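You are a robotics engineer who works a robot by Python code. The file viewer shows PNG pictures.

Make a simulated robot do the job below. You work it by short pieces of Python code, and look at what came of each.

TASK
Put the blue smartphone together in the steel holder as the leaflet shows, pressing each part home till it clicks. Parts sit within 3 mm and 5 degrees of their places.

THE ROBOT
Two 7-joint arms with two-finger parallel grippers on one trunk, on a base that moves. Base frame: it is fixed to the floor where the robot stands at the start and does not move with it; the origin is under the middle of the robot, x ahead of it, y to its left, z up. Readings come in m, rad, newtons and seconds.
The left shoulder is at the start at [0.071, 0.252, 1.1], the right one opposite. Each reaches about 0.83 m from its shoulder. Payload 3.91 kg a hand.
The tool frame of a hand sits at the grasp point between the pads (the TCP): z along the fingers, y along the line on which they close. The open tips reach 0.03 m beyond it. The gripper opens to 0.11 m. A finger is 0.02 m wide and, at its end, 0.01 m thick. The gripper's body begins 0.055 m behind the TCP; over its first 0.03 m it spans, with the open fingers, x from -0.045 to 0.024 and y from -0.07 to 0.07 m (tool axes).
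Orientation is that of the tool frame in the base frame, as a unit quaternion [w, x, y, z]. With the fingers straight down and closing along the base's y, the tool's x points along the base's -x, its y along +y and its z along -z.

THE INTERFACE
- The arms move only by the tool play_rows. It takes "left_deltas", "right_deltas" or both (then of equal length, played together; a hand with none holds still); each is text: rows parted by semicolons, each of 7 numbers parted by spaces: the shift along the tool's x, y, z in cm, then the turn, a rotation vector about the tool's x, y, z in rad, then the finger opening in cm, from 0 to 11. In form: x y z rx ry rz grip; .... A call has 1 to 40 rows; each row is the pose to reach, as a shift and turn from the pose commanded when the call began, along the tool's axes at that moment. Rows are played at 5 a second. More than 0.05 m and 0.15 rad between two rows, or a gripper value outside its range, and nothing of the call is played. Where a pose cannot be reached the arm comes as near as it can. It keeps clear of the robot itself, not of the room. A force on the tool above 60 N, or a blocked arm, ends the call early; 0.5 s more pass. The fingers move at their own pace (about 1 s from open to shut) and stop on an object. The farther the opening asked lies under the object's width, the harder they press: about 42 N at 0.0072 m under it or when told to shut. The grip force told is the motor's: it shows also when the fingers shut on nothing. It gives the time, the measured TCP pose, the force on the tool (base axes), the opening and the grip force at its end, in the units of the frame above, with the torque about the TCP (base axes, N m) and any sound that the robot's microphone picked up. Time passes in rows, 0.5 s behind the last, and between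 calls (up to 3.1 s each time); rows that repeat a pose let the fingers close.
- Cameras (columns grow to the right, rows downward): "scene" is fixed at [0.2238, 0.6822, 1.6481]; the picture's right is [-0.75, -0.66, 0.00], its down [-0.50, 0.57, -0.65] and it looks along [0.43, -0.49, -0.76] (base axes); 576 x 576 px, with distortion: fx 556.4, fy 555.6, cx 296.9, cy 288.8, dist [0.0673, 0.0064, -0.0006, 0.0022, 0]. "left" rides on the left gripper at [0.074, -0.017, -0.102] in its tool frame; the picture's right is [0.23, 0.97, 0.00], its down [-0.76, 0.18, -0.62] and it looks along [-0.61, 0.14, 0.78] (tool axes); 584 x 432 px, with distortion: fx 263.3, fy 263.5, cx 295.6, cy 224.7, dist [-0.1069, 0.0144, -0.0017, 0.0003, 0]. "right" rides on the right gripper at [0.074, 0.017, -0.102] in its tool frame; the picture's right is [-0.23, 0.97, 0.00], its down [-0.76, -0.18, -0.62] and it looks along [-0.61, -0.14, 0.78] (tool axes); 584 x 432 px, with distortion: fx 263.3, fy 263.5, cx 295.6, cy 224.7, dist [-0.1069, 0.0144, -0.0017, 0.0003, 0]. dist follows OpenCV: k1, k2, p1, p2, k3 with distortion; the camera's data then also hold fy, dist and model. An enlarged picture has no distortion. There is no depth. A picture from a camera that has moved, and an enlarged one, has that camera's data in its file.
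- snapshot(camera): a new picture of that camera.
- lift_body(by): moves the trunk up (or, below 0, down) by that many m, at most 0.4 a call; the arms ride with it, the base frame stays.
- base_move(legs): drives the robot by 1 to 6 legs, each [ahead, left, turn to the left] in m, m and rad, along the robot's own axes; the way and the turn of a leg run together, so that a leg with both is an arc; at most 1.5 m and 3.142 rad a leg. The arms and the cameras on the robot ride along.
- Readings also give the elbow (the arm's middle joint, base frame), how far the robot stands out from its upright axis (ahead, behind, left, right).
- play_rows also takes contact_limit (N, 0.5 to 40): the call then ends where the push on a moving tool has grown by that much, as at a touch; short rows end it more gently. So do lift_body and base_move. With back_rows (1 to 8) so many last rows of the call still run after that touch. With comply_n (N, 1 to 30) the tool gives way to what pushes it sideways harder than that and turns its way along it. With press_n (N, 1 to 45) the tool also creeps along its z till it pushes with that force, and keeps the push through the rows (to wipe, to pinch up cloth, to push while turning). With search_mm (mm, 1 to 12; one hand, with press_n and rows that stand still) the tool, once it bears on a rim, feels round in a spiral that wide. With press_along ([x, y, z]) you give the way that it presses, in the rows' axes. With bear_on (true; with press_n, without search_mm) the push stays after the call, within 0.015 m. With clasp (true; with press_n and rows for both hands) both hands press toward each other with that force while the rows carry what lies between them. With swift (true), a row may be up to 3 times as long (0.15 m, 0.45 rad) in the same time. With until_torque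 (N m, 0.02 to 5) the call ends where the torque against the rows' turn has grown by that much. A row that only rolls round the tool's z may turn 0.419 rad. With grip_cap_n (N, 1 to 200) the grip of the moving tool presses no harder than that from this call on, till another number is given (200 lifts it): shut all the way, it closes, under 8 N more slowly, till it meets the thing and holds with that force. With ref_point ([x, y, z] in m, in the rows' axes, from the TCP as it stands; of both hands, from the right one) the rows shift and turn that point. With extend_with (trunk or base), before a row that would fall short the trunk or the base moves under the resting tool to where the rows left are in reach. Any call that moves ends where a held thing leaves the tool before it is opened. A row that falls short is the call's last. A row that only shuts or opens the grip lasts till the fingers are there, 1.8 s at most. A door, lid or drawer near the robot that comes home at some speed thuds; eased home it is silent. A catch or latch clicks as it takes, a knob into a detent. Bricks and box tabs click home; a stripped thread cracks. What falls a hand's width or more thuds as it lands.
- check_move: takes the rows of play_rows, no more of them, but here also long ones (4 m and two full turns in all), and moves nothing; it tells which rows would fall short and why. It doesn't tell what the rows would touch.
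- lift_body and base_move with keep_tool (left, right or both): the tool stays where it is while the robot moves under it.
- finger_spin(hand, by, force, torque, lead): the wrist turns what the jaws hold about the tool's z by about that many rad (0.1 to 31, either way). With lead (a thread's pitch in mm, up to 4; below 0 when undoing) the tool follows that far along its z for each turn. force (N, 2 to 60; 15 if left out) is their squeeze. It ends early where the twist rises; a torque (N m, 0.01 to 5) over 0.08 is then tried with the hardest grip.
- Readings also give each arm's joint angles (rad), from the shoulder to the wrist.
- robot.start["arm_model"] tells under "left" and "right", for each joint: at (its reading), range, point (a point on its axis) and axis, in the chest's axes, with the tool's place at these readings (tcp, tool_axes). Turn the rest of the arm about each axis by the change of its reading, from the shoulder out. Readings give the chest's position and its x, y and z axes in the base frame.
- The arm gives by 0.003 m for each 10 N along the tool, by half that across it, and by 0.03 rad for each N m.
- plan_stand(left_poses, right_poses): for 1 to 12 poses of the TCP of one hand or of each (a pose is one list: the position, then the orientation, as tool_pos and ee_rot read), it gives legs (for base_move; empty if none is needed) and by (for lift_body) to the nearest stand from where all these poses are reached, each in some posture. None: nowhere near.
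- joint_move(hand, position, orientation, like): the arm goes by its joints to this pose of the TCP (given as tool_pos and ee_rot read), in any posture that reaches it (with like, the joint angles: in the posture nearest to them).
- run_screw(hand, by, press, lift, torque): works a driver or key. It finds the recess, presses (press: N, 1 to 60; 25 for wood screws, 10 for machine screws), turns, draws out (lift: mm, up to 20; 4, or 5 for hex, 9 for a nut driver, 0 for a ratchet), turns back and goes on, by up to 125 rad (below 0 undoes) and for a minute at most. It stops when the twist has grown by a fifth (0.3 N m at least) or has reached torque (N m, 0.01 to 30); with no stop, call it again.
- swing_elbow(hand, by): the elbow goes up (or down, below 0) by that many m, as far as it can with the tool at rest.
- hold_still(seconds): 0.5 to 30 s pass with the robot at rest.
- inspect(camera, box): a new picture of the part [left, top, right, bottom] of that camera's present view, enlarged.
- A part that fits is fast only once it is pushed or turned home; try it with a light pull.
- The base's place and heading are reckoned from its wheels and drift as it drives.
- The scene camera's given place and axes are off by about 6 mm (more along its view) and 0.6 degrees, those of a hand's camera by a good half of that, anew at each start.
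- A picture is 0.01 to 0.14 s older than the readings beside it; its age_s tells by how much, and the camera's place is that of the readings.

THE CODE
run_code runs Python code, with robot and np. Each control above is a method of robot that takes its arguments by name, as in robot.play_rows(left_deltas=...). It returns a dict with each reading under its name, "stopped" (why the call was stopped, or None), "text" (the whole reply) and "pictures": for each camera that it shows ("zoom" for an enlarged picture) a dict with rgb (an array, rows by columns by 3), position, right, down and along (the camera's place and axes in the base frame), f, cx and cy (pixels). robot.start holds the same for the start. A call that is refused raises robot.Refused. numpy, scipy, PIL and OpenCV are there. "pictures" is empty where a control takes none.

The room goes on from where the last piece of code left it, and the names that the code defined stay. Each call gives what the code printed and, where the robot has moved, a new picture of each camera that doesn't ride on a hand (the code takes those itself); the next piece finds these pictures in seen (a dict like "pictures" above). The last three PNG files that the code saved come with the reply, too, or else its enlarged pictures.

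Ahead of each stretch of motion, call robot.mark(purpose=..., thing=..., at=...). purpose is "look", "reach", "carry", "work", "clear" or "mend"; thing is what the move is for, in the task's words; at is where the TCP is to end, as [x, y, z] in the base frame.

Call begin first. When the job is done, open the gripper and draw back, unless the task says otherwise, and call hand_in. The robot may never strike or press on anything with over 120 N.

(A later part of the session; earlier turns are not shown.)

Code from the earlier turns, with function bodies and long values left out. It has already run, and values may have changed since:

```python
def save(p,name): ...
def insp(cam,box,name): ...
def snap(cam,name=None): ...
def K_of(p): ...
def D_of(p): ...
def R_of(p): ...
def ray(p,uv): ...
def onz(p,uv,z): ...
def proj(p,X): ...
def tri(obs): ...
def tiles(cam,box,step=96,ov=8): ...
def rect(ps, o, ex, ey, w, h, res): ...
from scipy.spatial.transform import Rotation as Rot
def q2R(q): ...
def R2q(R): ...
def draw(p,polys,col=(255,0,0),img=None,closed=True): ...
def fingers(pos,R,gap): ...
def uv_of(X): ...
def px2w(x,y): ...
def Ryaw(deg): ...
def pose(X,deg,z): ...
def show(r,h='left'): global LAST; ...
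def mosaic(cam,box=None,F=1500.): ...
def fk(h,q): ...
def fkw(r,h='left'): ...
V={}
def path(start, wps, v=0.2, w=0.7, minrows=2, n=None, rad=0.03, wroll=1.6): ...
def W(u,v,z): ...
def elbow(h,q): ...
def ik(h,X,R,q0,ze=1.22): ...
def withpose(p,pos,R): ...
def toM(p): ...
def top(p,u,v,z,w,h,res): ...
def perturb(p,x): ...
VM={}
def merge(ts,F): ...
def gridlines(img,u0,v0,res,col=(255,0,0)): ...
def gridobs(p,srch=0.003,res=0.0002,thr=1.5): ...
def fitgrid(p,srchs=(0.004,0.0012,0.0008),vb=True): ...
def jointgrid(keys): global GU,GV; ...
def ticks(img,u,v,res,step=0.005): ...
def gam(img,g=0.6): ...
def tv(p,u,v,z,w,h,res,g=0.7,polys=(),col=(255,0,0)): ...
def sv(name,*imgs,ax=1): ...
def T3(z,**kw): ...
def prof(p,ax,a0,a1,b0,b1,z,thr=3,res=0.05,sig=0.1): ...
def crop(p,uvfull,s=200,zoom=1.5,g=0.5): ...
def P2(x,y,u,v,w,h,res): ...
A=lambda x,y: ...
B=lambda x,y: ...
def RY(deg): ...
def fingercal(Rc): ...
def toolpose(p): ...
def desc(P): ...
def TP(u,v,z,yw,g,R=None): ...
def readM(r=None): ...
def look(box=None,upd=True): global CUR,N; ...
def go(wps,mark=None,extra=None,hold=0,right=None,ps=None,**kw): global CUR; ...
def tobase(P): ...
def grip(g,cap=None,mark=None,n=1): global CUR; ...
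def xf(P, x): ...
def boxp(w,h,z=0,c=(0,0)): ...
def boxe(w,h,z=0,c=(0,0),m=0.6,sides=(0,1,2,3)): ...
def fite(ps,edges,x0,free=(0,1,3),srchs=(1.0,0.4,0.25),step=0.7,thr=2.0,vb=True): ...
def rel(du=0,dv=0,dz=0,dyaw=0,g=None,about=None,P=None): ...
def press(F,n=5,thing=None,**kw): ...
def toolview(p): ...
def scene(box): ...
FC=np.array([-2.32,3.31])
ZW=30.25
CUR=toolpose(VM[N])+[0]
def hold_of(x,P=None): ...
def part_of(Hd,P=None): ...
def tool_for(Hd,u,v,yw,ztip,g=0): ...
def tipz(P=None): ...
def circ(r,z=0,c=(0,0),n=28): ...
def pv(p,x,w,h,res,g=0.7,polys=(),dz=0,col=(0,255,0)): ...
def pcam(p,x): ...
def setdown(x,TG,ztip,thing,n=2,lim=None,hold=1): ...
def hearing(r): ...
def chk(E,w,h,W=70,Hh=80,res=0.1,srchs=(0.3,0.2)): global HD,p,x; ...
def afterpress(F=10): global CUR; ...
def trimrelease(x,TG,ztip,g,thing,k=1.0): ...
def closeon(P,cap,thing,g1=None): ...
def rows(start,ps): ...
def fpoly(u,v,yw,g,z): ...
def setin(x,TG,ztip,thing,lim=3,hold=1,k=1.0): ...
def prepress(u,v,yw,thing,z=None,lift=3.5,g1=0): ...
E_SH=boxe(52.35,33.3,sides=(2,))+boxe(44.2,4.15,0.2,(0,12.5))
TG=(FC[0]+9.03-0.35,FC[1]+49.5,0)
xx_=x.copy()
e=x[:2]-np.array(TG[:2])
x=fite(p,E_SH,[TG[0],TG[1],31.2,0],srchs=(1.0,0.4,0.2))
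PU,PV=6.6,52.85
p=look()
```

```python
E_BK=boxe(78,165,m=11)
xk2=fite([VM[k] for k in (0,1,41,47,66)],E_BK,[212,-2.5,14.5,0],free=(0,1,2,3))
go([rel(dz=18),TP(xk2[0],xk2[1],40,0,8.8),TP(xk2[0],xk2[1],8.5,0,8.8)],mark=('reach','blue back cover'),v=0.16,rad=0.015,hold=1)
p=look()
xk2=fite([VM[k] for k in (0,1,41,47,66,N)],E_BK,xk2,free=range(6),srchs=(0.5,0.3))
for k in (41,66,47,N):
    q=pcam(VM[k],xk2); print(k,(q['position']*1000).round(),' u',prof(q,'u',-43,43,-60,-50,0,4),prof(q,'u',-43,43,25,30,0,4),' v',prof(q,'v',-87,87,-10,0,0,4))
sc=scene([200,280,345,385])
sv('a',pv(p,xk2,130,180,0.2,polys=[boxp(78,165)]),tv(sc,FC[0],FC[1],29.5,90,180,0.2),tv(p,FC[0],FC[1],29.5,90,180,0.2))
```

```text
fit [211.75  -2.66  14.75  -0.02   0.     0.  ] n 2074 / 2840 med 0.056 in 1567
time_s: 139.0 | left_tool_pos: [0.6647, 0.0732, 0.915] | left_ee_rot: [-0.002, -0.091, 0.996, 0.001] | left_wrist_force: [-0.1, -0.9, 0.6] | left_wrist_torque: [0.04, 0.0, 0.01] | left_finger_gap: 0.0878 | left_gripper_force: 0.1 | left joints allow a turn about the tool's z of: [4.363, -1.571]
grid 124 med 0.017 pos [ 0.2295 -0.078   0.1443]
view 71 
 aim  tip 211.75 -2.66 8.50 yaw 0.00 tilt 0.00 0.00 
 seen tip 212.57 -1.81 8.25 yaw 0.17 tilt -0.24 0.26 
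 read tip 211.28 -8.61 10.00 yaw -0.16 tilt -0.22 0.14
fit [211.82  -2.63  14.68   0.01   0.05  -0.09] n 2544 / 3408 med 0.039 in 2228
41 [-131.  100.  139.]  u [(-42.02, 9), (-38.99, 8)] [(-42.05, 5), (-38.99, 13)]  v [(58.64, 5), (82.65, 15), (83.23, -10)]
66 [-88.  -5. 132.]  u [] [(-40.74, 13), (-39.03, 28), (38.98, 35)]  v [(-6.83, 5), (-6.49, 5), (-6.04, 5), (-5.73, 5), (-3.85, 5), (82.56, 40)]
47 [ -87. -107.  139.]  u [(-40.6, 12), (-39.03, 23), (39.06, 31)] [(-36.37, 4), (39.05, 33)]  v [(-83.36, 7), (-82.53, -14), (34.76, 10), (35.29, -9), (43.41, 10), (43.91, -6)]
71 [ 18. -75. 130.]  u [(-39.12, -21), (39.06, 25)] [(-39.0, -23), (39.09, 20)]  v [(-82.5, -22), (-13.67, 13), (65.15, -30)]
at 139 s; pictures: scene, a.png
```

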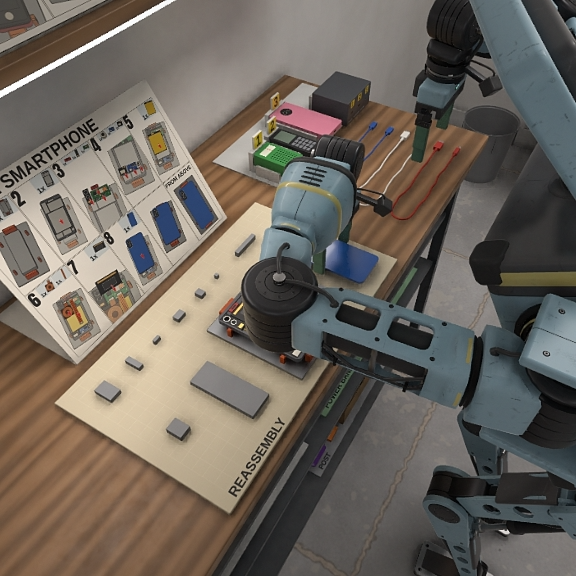

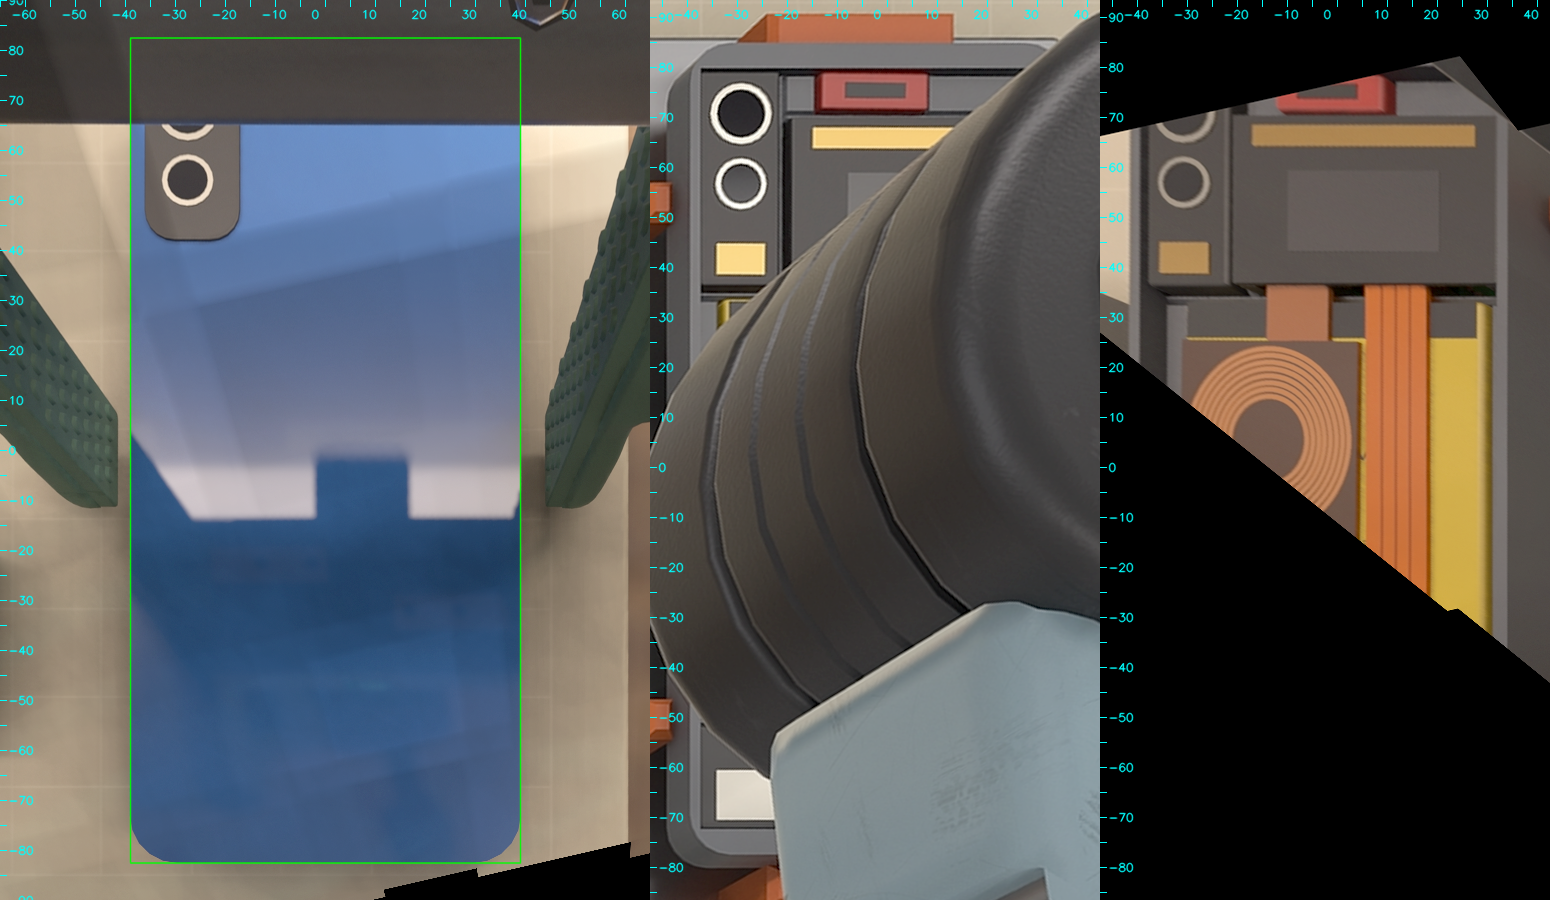

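```python
E_BK=boxe(78.1,165.05,m=11)
r=closeon(TP(xk2[0]+0.3,xk2[1],8.4,0,5),16,'blue back cover',8.3)
p=look()
x=fite(p,E_BK,[*xk2[:4]],srchs=(0.9,0.3,0.15)); HD=hold_of(x); print(HD[0]*1000)
TG=(FC[0],FC[1],0)
if abs(r['left_finger_gap']-0.078)<0.0015:
    go([rel(dz=36),tool_for(HD,*TG,45),tool_for(HD,*TG,ZW+2.0)],mark=('carry','blue back cover'),v=0.14,rad=0.012,hold=1)
    chk(E_BK,78,165,130,180,0.18,srchs=(0.5,0.25,0.15))
    fite(p,E_BK,x,free=range(5),srchs=(0.3,0.2))
```

```text
time_s: 140.2 | left_tool_pos: [0.6619, 0.0741, 0.9164] | left_ee_rot: [0.001, -0.091, 0.996, -0.004] | left_wrist_force: [-0.8, -0.2, 0.5] | left_mean force: [0.04, -0.01, 0.18] | left_wrist_torque: [-0.03, 0.0, 0.01] | left_finger_gap: 0.0775 | left_gripper_force: 16.2 | left joints allow a turn about the tool's z of: [4.363, -1.571]
grid 128 med 0.018 pos [ 0.2278 -0.0797  0.1442]
view 72 
 aim  tip 212.12 -2.63 8.40 yaw 0.00 tilt 0.00 0.00 
 seen tip 212.10 -2.67 8.48 yaw 0.18 tilt 0.11 -0.23 
 read tip 210.19 -11.05 11.40 yaw -0.16 tilt 0.07 -0.47
fit [211.56  -2.37  14.68  -0.01   0.     0.  ] n 278 / 568 med 0.008 in 275
[-0.3169  0.5136 23.7974]
time_s: 143.1 | left_tool_pos: [0.631, 0.2856, 0.9392] | left_ee_rot: [-0.001, -0.09, 0.996, -0.001] | left_wrist_force: [-0.1, -0.1, -0.2] | left_wrist_torque: [-0.01, 0.04, 0.02] | left_finger_gap: 0.0775 | left_gripper_force: 16.3 | left joints allow a turn about the tool's z of: [4.014, -1.92]
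grid 456 med 0.014 pos [ 0.0143 -0.0725  0.1673]
view 73 
 aim  tip -1.81 2.99 32.25 yaw 0.18 tilt 0.00 0.00 
 seen tip -2.00 4.11 31.45 yaw 0.11 tilt -0.08 0.05 
 read tip -3.57 -2.62 34.20 yaw -0.27 tilt -0.12 -0.10
fit [-2.52  4.42 37.66 -0.07 -0.19  0.28] n 273 / 568 med 0.014 in 272
 slip [-0.01 -0.02 -0.  ]  ERR [-0.2   1.11 -0.07]
fit [-2.58  4.41 37.52 -0.07 -0.2   0.28] n 273 / 568 med 0.014 in 271
at 143 s; pictures: scene, a.png
```

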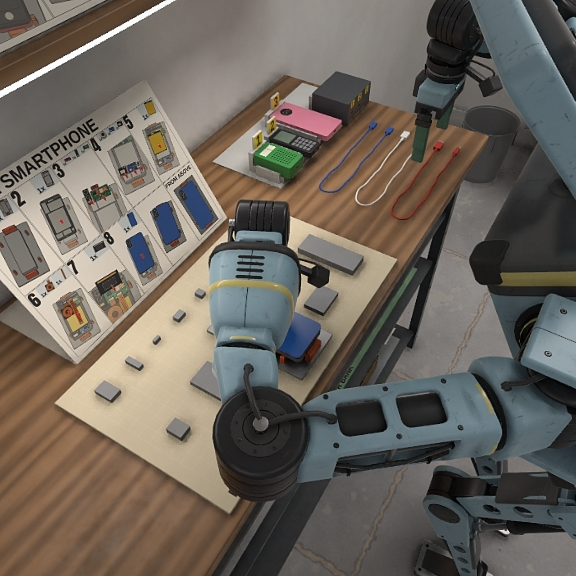

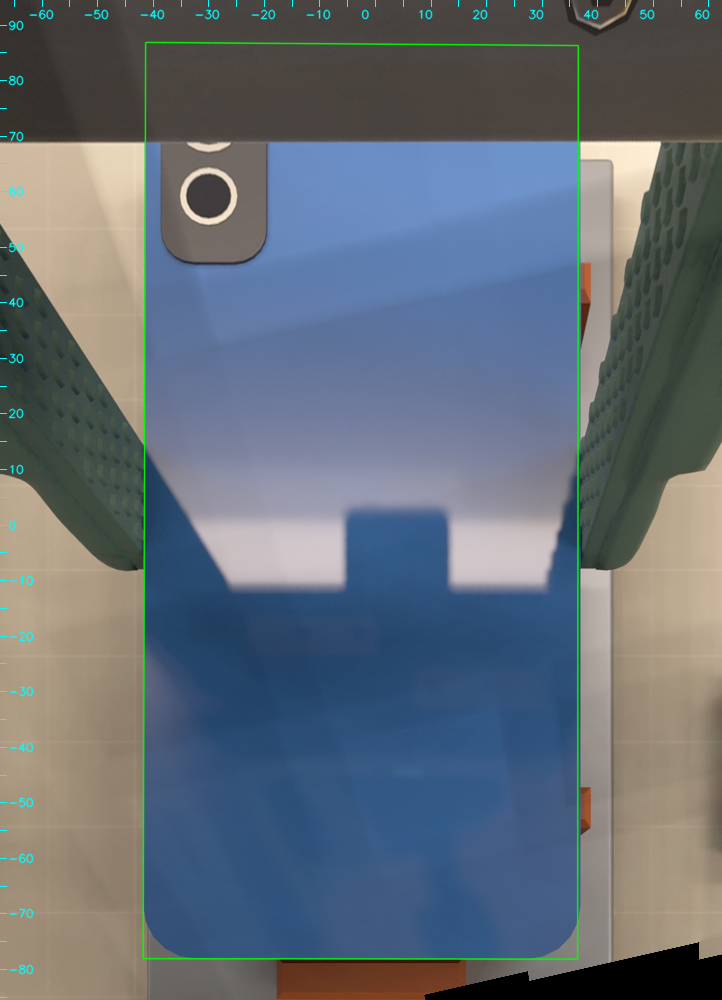

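```python
def level(P,x):
    Q=Rot.from_rotvec(-np.radians([x[4],x[5],0])).as_matrix(); c=P[0]+P[1]@HD[0]
    return [c+Q@(P[0]-c),Q@P[1],P[2]]
a=(0.9*(TG[0]-x[0]),0.9*(TG[1]-x[1]))
go(None,ps=[level(rel(*a,dz,0.07,about=x[:2]),x) for dz in (-1.0,-2.2,-4.6)],mark=('carry','blue back cover'),extra=dict(contact_limit=3),hold=1)
chk(E_BK,78,165,130,180,0.25,srchs=(0.5,0.25,0.15))
fite(p,E_BK,x,free=range(5),srchs=(0.4,0.2));
```

```text
time_s: 144.3 | left_tool_pos: [0.6298, 0.2859, 0.9366] | left_ee_rot: [0.002, -0.09, 0.996, -0.004] | left_wrist_force: [0.2, 0.7, -0.1] | left_wrist_torque: [0.01, -0.02, 0.0] | left_finger_gap: 0.0775 | left_gripper_force: 15.9 | left joints allow a turn about the tool's z of: [4.014, -1.92]
grid 448 med 0.013 pos [ 0.0138 -0.0742  0.1631]
view 74 
 aim  tip -1.79 3.14 26.85 yaw 0.18 tilt 0.11 -0.23 
 seen tip -1.52 3.04 27.43 yaw 0.13 tilt 0.20 -0.37 
 read tip -3.89 -3.58 31.60 yaw -0.27 tilt 0.18 -0.48
fit [-2.09  3.31 33.63 -0.05  0.09 -0.14] n 271 / 568 med 0.014 in 270
 slip [-0.01 -0.02 -0.  ]  ERR [ 0.23  0.   -0.05]
fit [-1.8   3.34 34.33 -0.03  0.04 -0.14] n 457 / 568 med 0.012 in 448
at 144 s; pictures: scene, a.png
```

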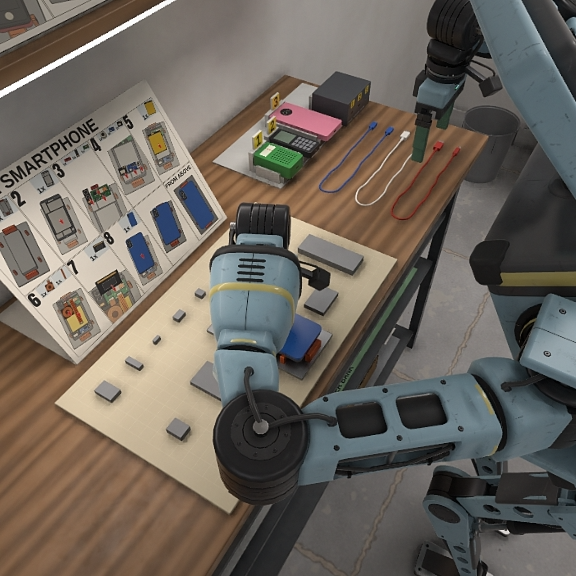

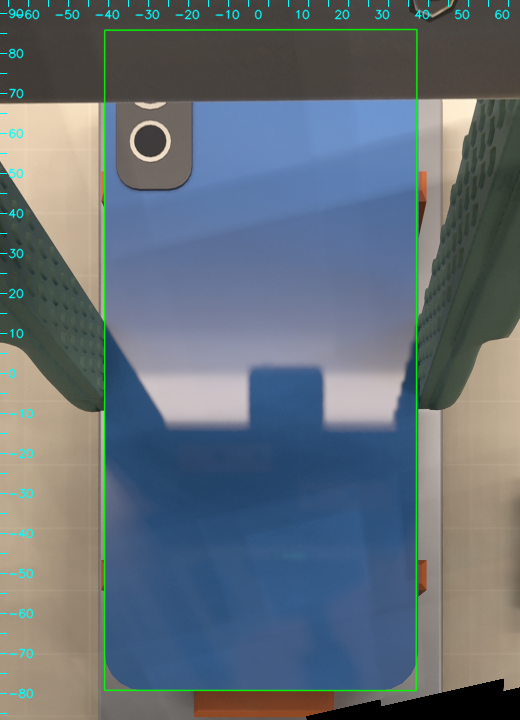

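```python
r=press(12,5,'blue back cover')
p=look(); afterpress(12)
x=fite(p,E_BK,part_of(HD),free=range(5),srchs=(0.8,0.4,0.2))
sc=scene([200,280,345,385])
fite([p,sc],E_BK,x,free=range(6),srchs=(0.6,0.3,0.2))
sv('a',tv(p,FC[0],FC[1],x[2],110,190,0.22,polys=[boxp(78,165,x[2],FC)]),tv(sc,FC[0],FC[1],x[2],110,190,0.22,polys=[boxp(78,165,x[2],FC)]))
```

```text
time_s: 145.5 | left_tool_pos: [0.6307, 0.2851, 0.9323] | left_ee_rot: [0.002, -0.091, 0.996, -0.002] | left_wrist_force: [-0.6, 0.6, 10.0] | left_mean force: [-0.52, 0.92, 9.37] | left_wrist_torque: [0.15, 0.12, 0.02] | left_finger_gap: 0.0775 | left_gripper_force: 15.8 | left joints allow a turn about the tool's z of: [4.014, -1.92] | heard: snap
grid 444 med 0.013 pos [ 0.0139 -0.0745  0.1597]
view 75 
 aim  tip -1.52 3.04 27.43 yaw 0.13 tilt 0.20 -0.37 
 seen tip -2.02 3.01 24.31 yaw 0.15 tilt 0.31 -0.14 
 read tip -3.06 -2.83 27.30 yaw -0.16 tilt 0.21 -0.25
fit [-1.86  3.1  25.57 -0.   -0.03 -0.14] n 112 / 568 med 0.008 in 111
fit [-1.69  3.13 26.84  0.02  0.19 -1.79] n 395 / 1136 med 0.015 in 358
at 146 s; pictures: scene, a.png
```

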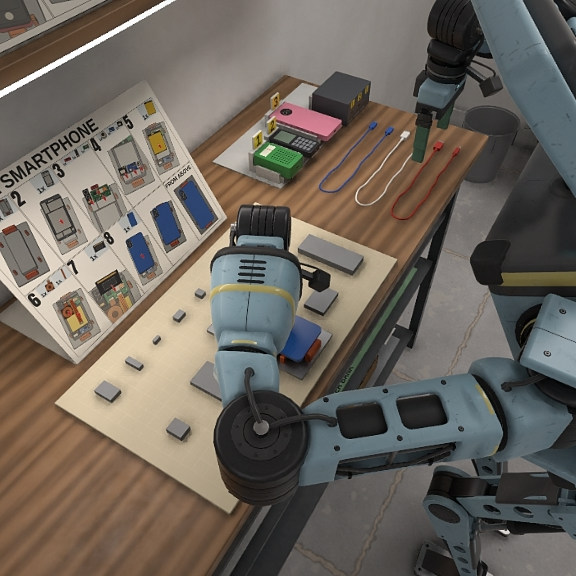

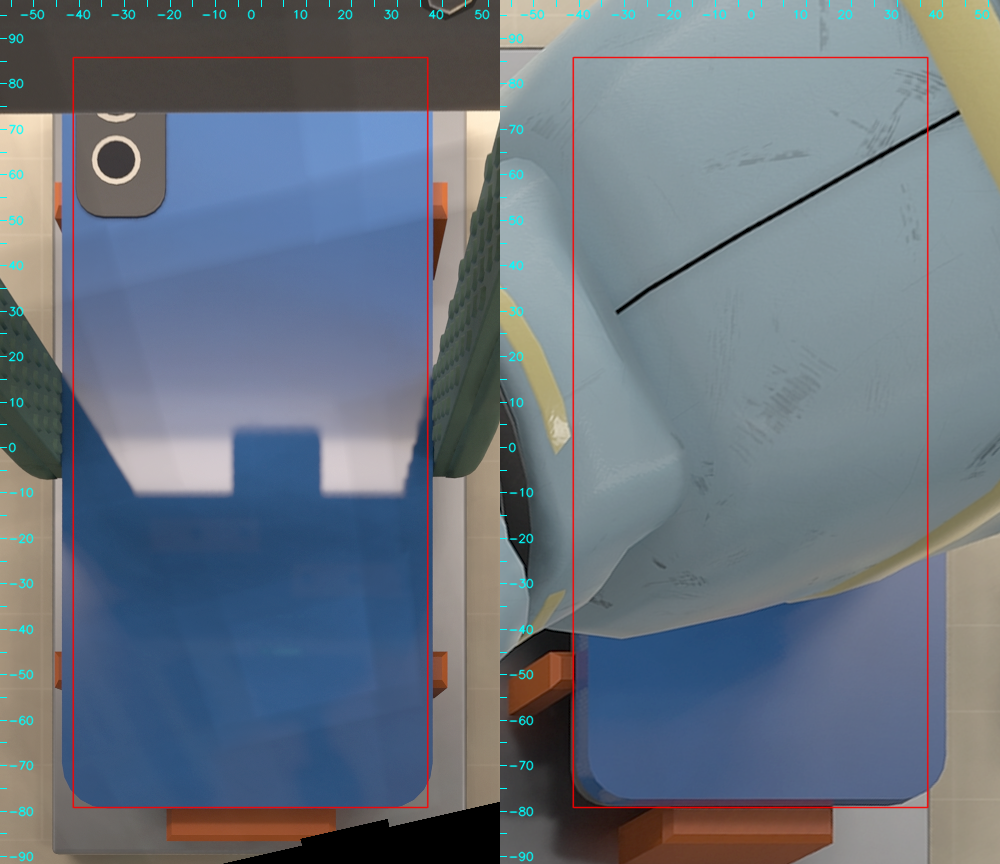

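```python
x=fite([p,sc],E_BK,[*FC,31.2,0],free=range(6),srchs=(0.6,0.3,0.2))
r=go(None,ps=[rel(dz=3.5),rel(dz=6.3)],hold=2,mark=('work','blue back cover'))
p0=CUR; p=look(); CUR=p0
fite(p,E_BK,x,free=range(5),srchs=(0.4,0.2))
sv('a',tv(p,FC[0],FC[1],x[2],110,190,0.25,polys=[boxp(78,165,x[2],FC)]))
```

```text
fit [-2.29  3.29 31.31 -0.01 -0.   -0.08] n 636 / 1136 med 0.019 in 623
time_s: 146.4 | left_tool_pos: [0.6307, 0.2851, 0.9323] | left_ee_rot: [0.001, -0.091, 0.996, -0.002] | left_wrist_force: [-0.7, -1.1, -2.1] | left_mean force: [-0.88, -0.92, -2.24] | left_wrist_torque: [0.15, -0.01, 0.0] | left_finger_gap: 0.0775 | left_gripper_force: 16.4 | left joints allow a turn about the tool's z of: [4.014, -1.92]
grid 448 med 0.014 pos [ 0.0139 -0.0744  0.1598]
view 76 
 aim  tip -1.52 3.04 24.25 yaw 0.13 tilt 0.20 -0.37 
 seen tip -2.03 3.01 24.34 yaw 0.15 tilt 0.26 -0.14 
 read tip -3.06 -2.89 27.30 yaw -0.16 tilt 0.09 -0.24
fit [-2.3   3.31 31.33 -0.02 -0.03 -0.08] n 455 / 568 med 0.013 in 446
at 146 s; pictures: scene, a.png
```

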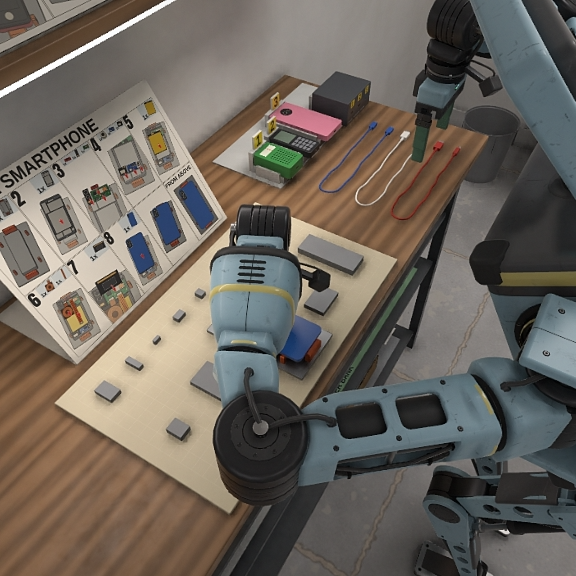

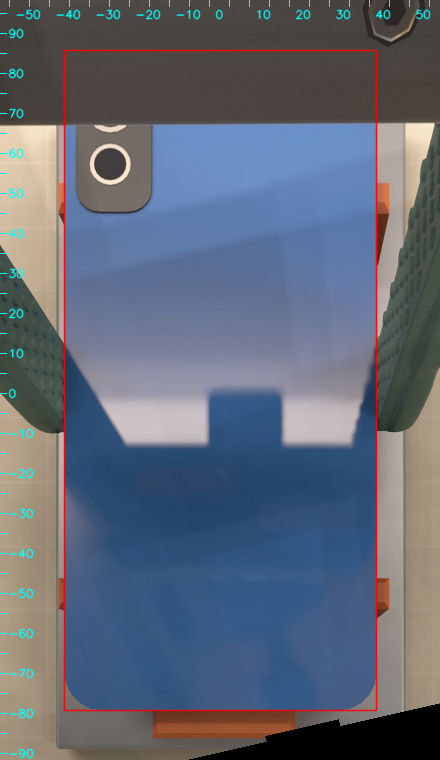

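```python
grip(9.2,mark=('clear','blue back cover'))
go([TP(-2,3,60,0,10),TP(-2,-30,150,0,11)],mark=('clear','blue back cover'),v=0.16,rad=0.02)
p=look()
fite(p,E_BK,x,free=range(6),srchs=(0.6,0.3,0.2))
sv('a',tv(p,0,45,31.3,560,330,0.45,g=0.9,polys=[boxp(78,165,31.3,FC)]))
save(V[N]['full'],'b.png')
```

```text
time_s: 147.0 | left_tool_pos: [0.6296, 0.2854, 0.9336] | left_ee_rot: [0.002, -0.091, 0.996, -0.001] | left_wrist_force: [0.5, 0.0, 1.3] | left_mean force: [-0.02, -0.23, -1.3] | left_wrist_torque: [-0.03, -0.01, -0.01] | left_finger_gap: 0.0927 | left_gripper_force: 0.1 | left joints allow a turn about the tool's z of: [4.014, -1.92]
time_s: 148.9 | left_tool_pos: [0.5982, 0.2794, 1.059] | left_ee_rot: [0.001, -0.09, 0.996, 0.0] | left_wrist_force: [-1.0, -0.5, 1.0] | left_wrist_torque: [0.03, 0.02, 0.02] | left_finger_gap: 0.1077 | left_gripper_force: 0.0 | left joints allow a turn about the tool's z of: [4.189, -1.92]
grid 839 med 0.023 pos [ 0.0149 -0.1067  0.2865]
view 77 
 aim  tip -2.00 -30.00 150.00 yaw 0.00 tilt 0.00 0.00 
 seen tip -1.70 -29.62 150.97 yaw 0.15 tilt 0.14 0.16 
 read tip -3.56 -35.87 154.00 yaw -0.27 tilt 0.11 -0.01
fit [-2.3   3.29 31.29 -0.02  0.03 -0.05] n 567 / 568 med 0.017 in 545
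at 149 s; pictures: scene, a.png, b.png
```

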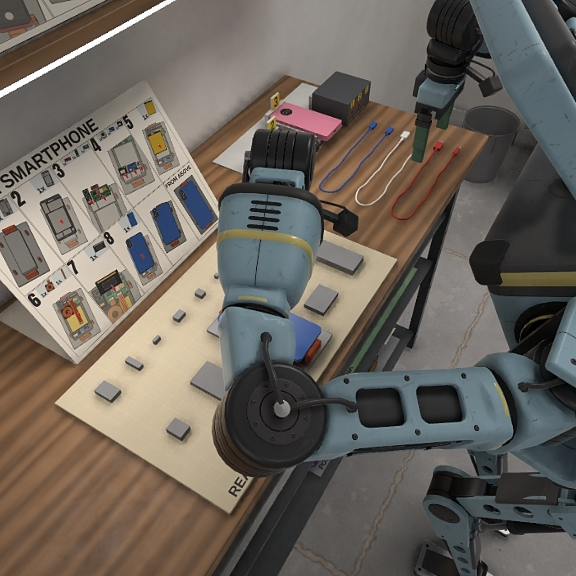

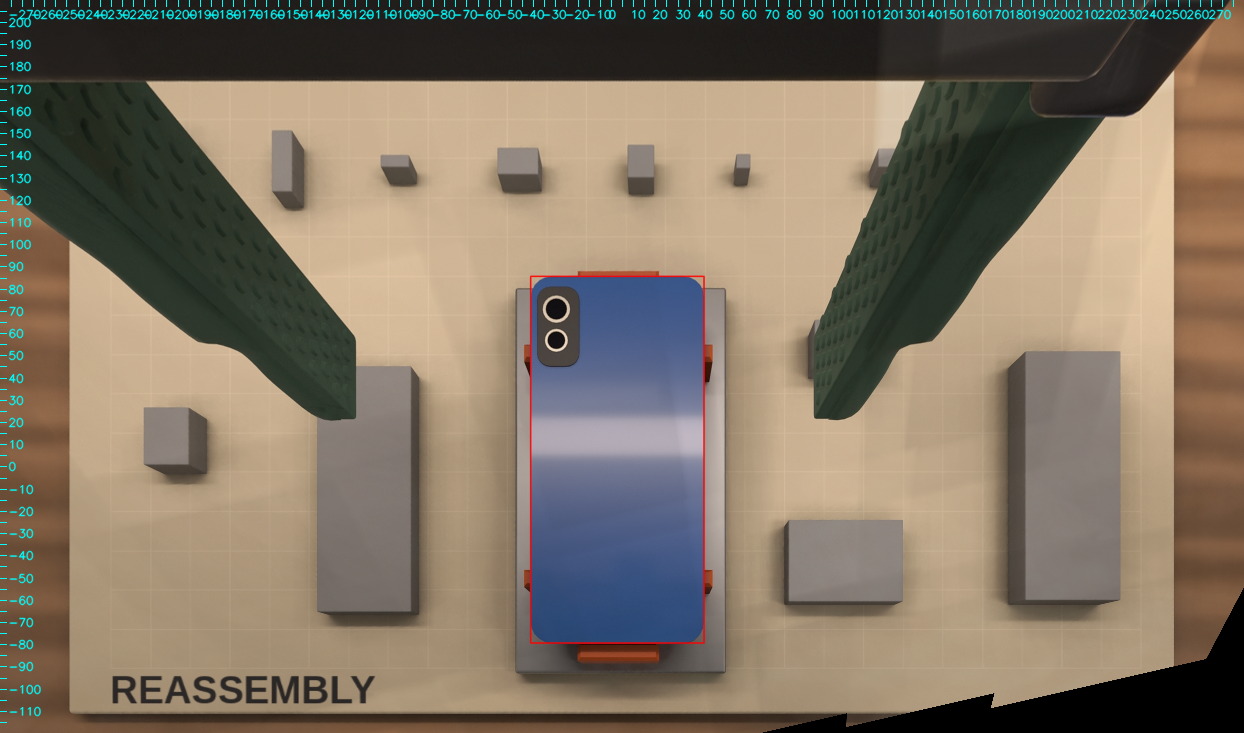

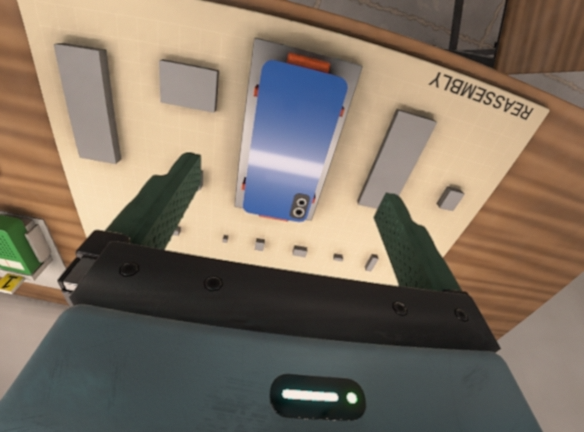

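Request:
hand_in()

```text
Handed in.
```

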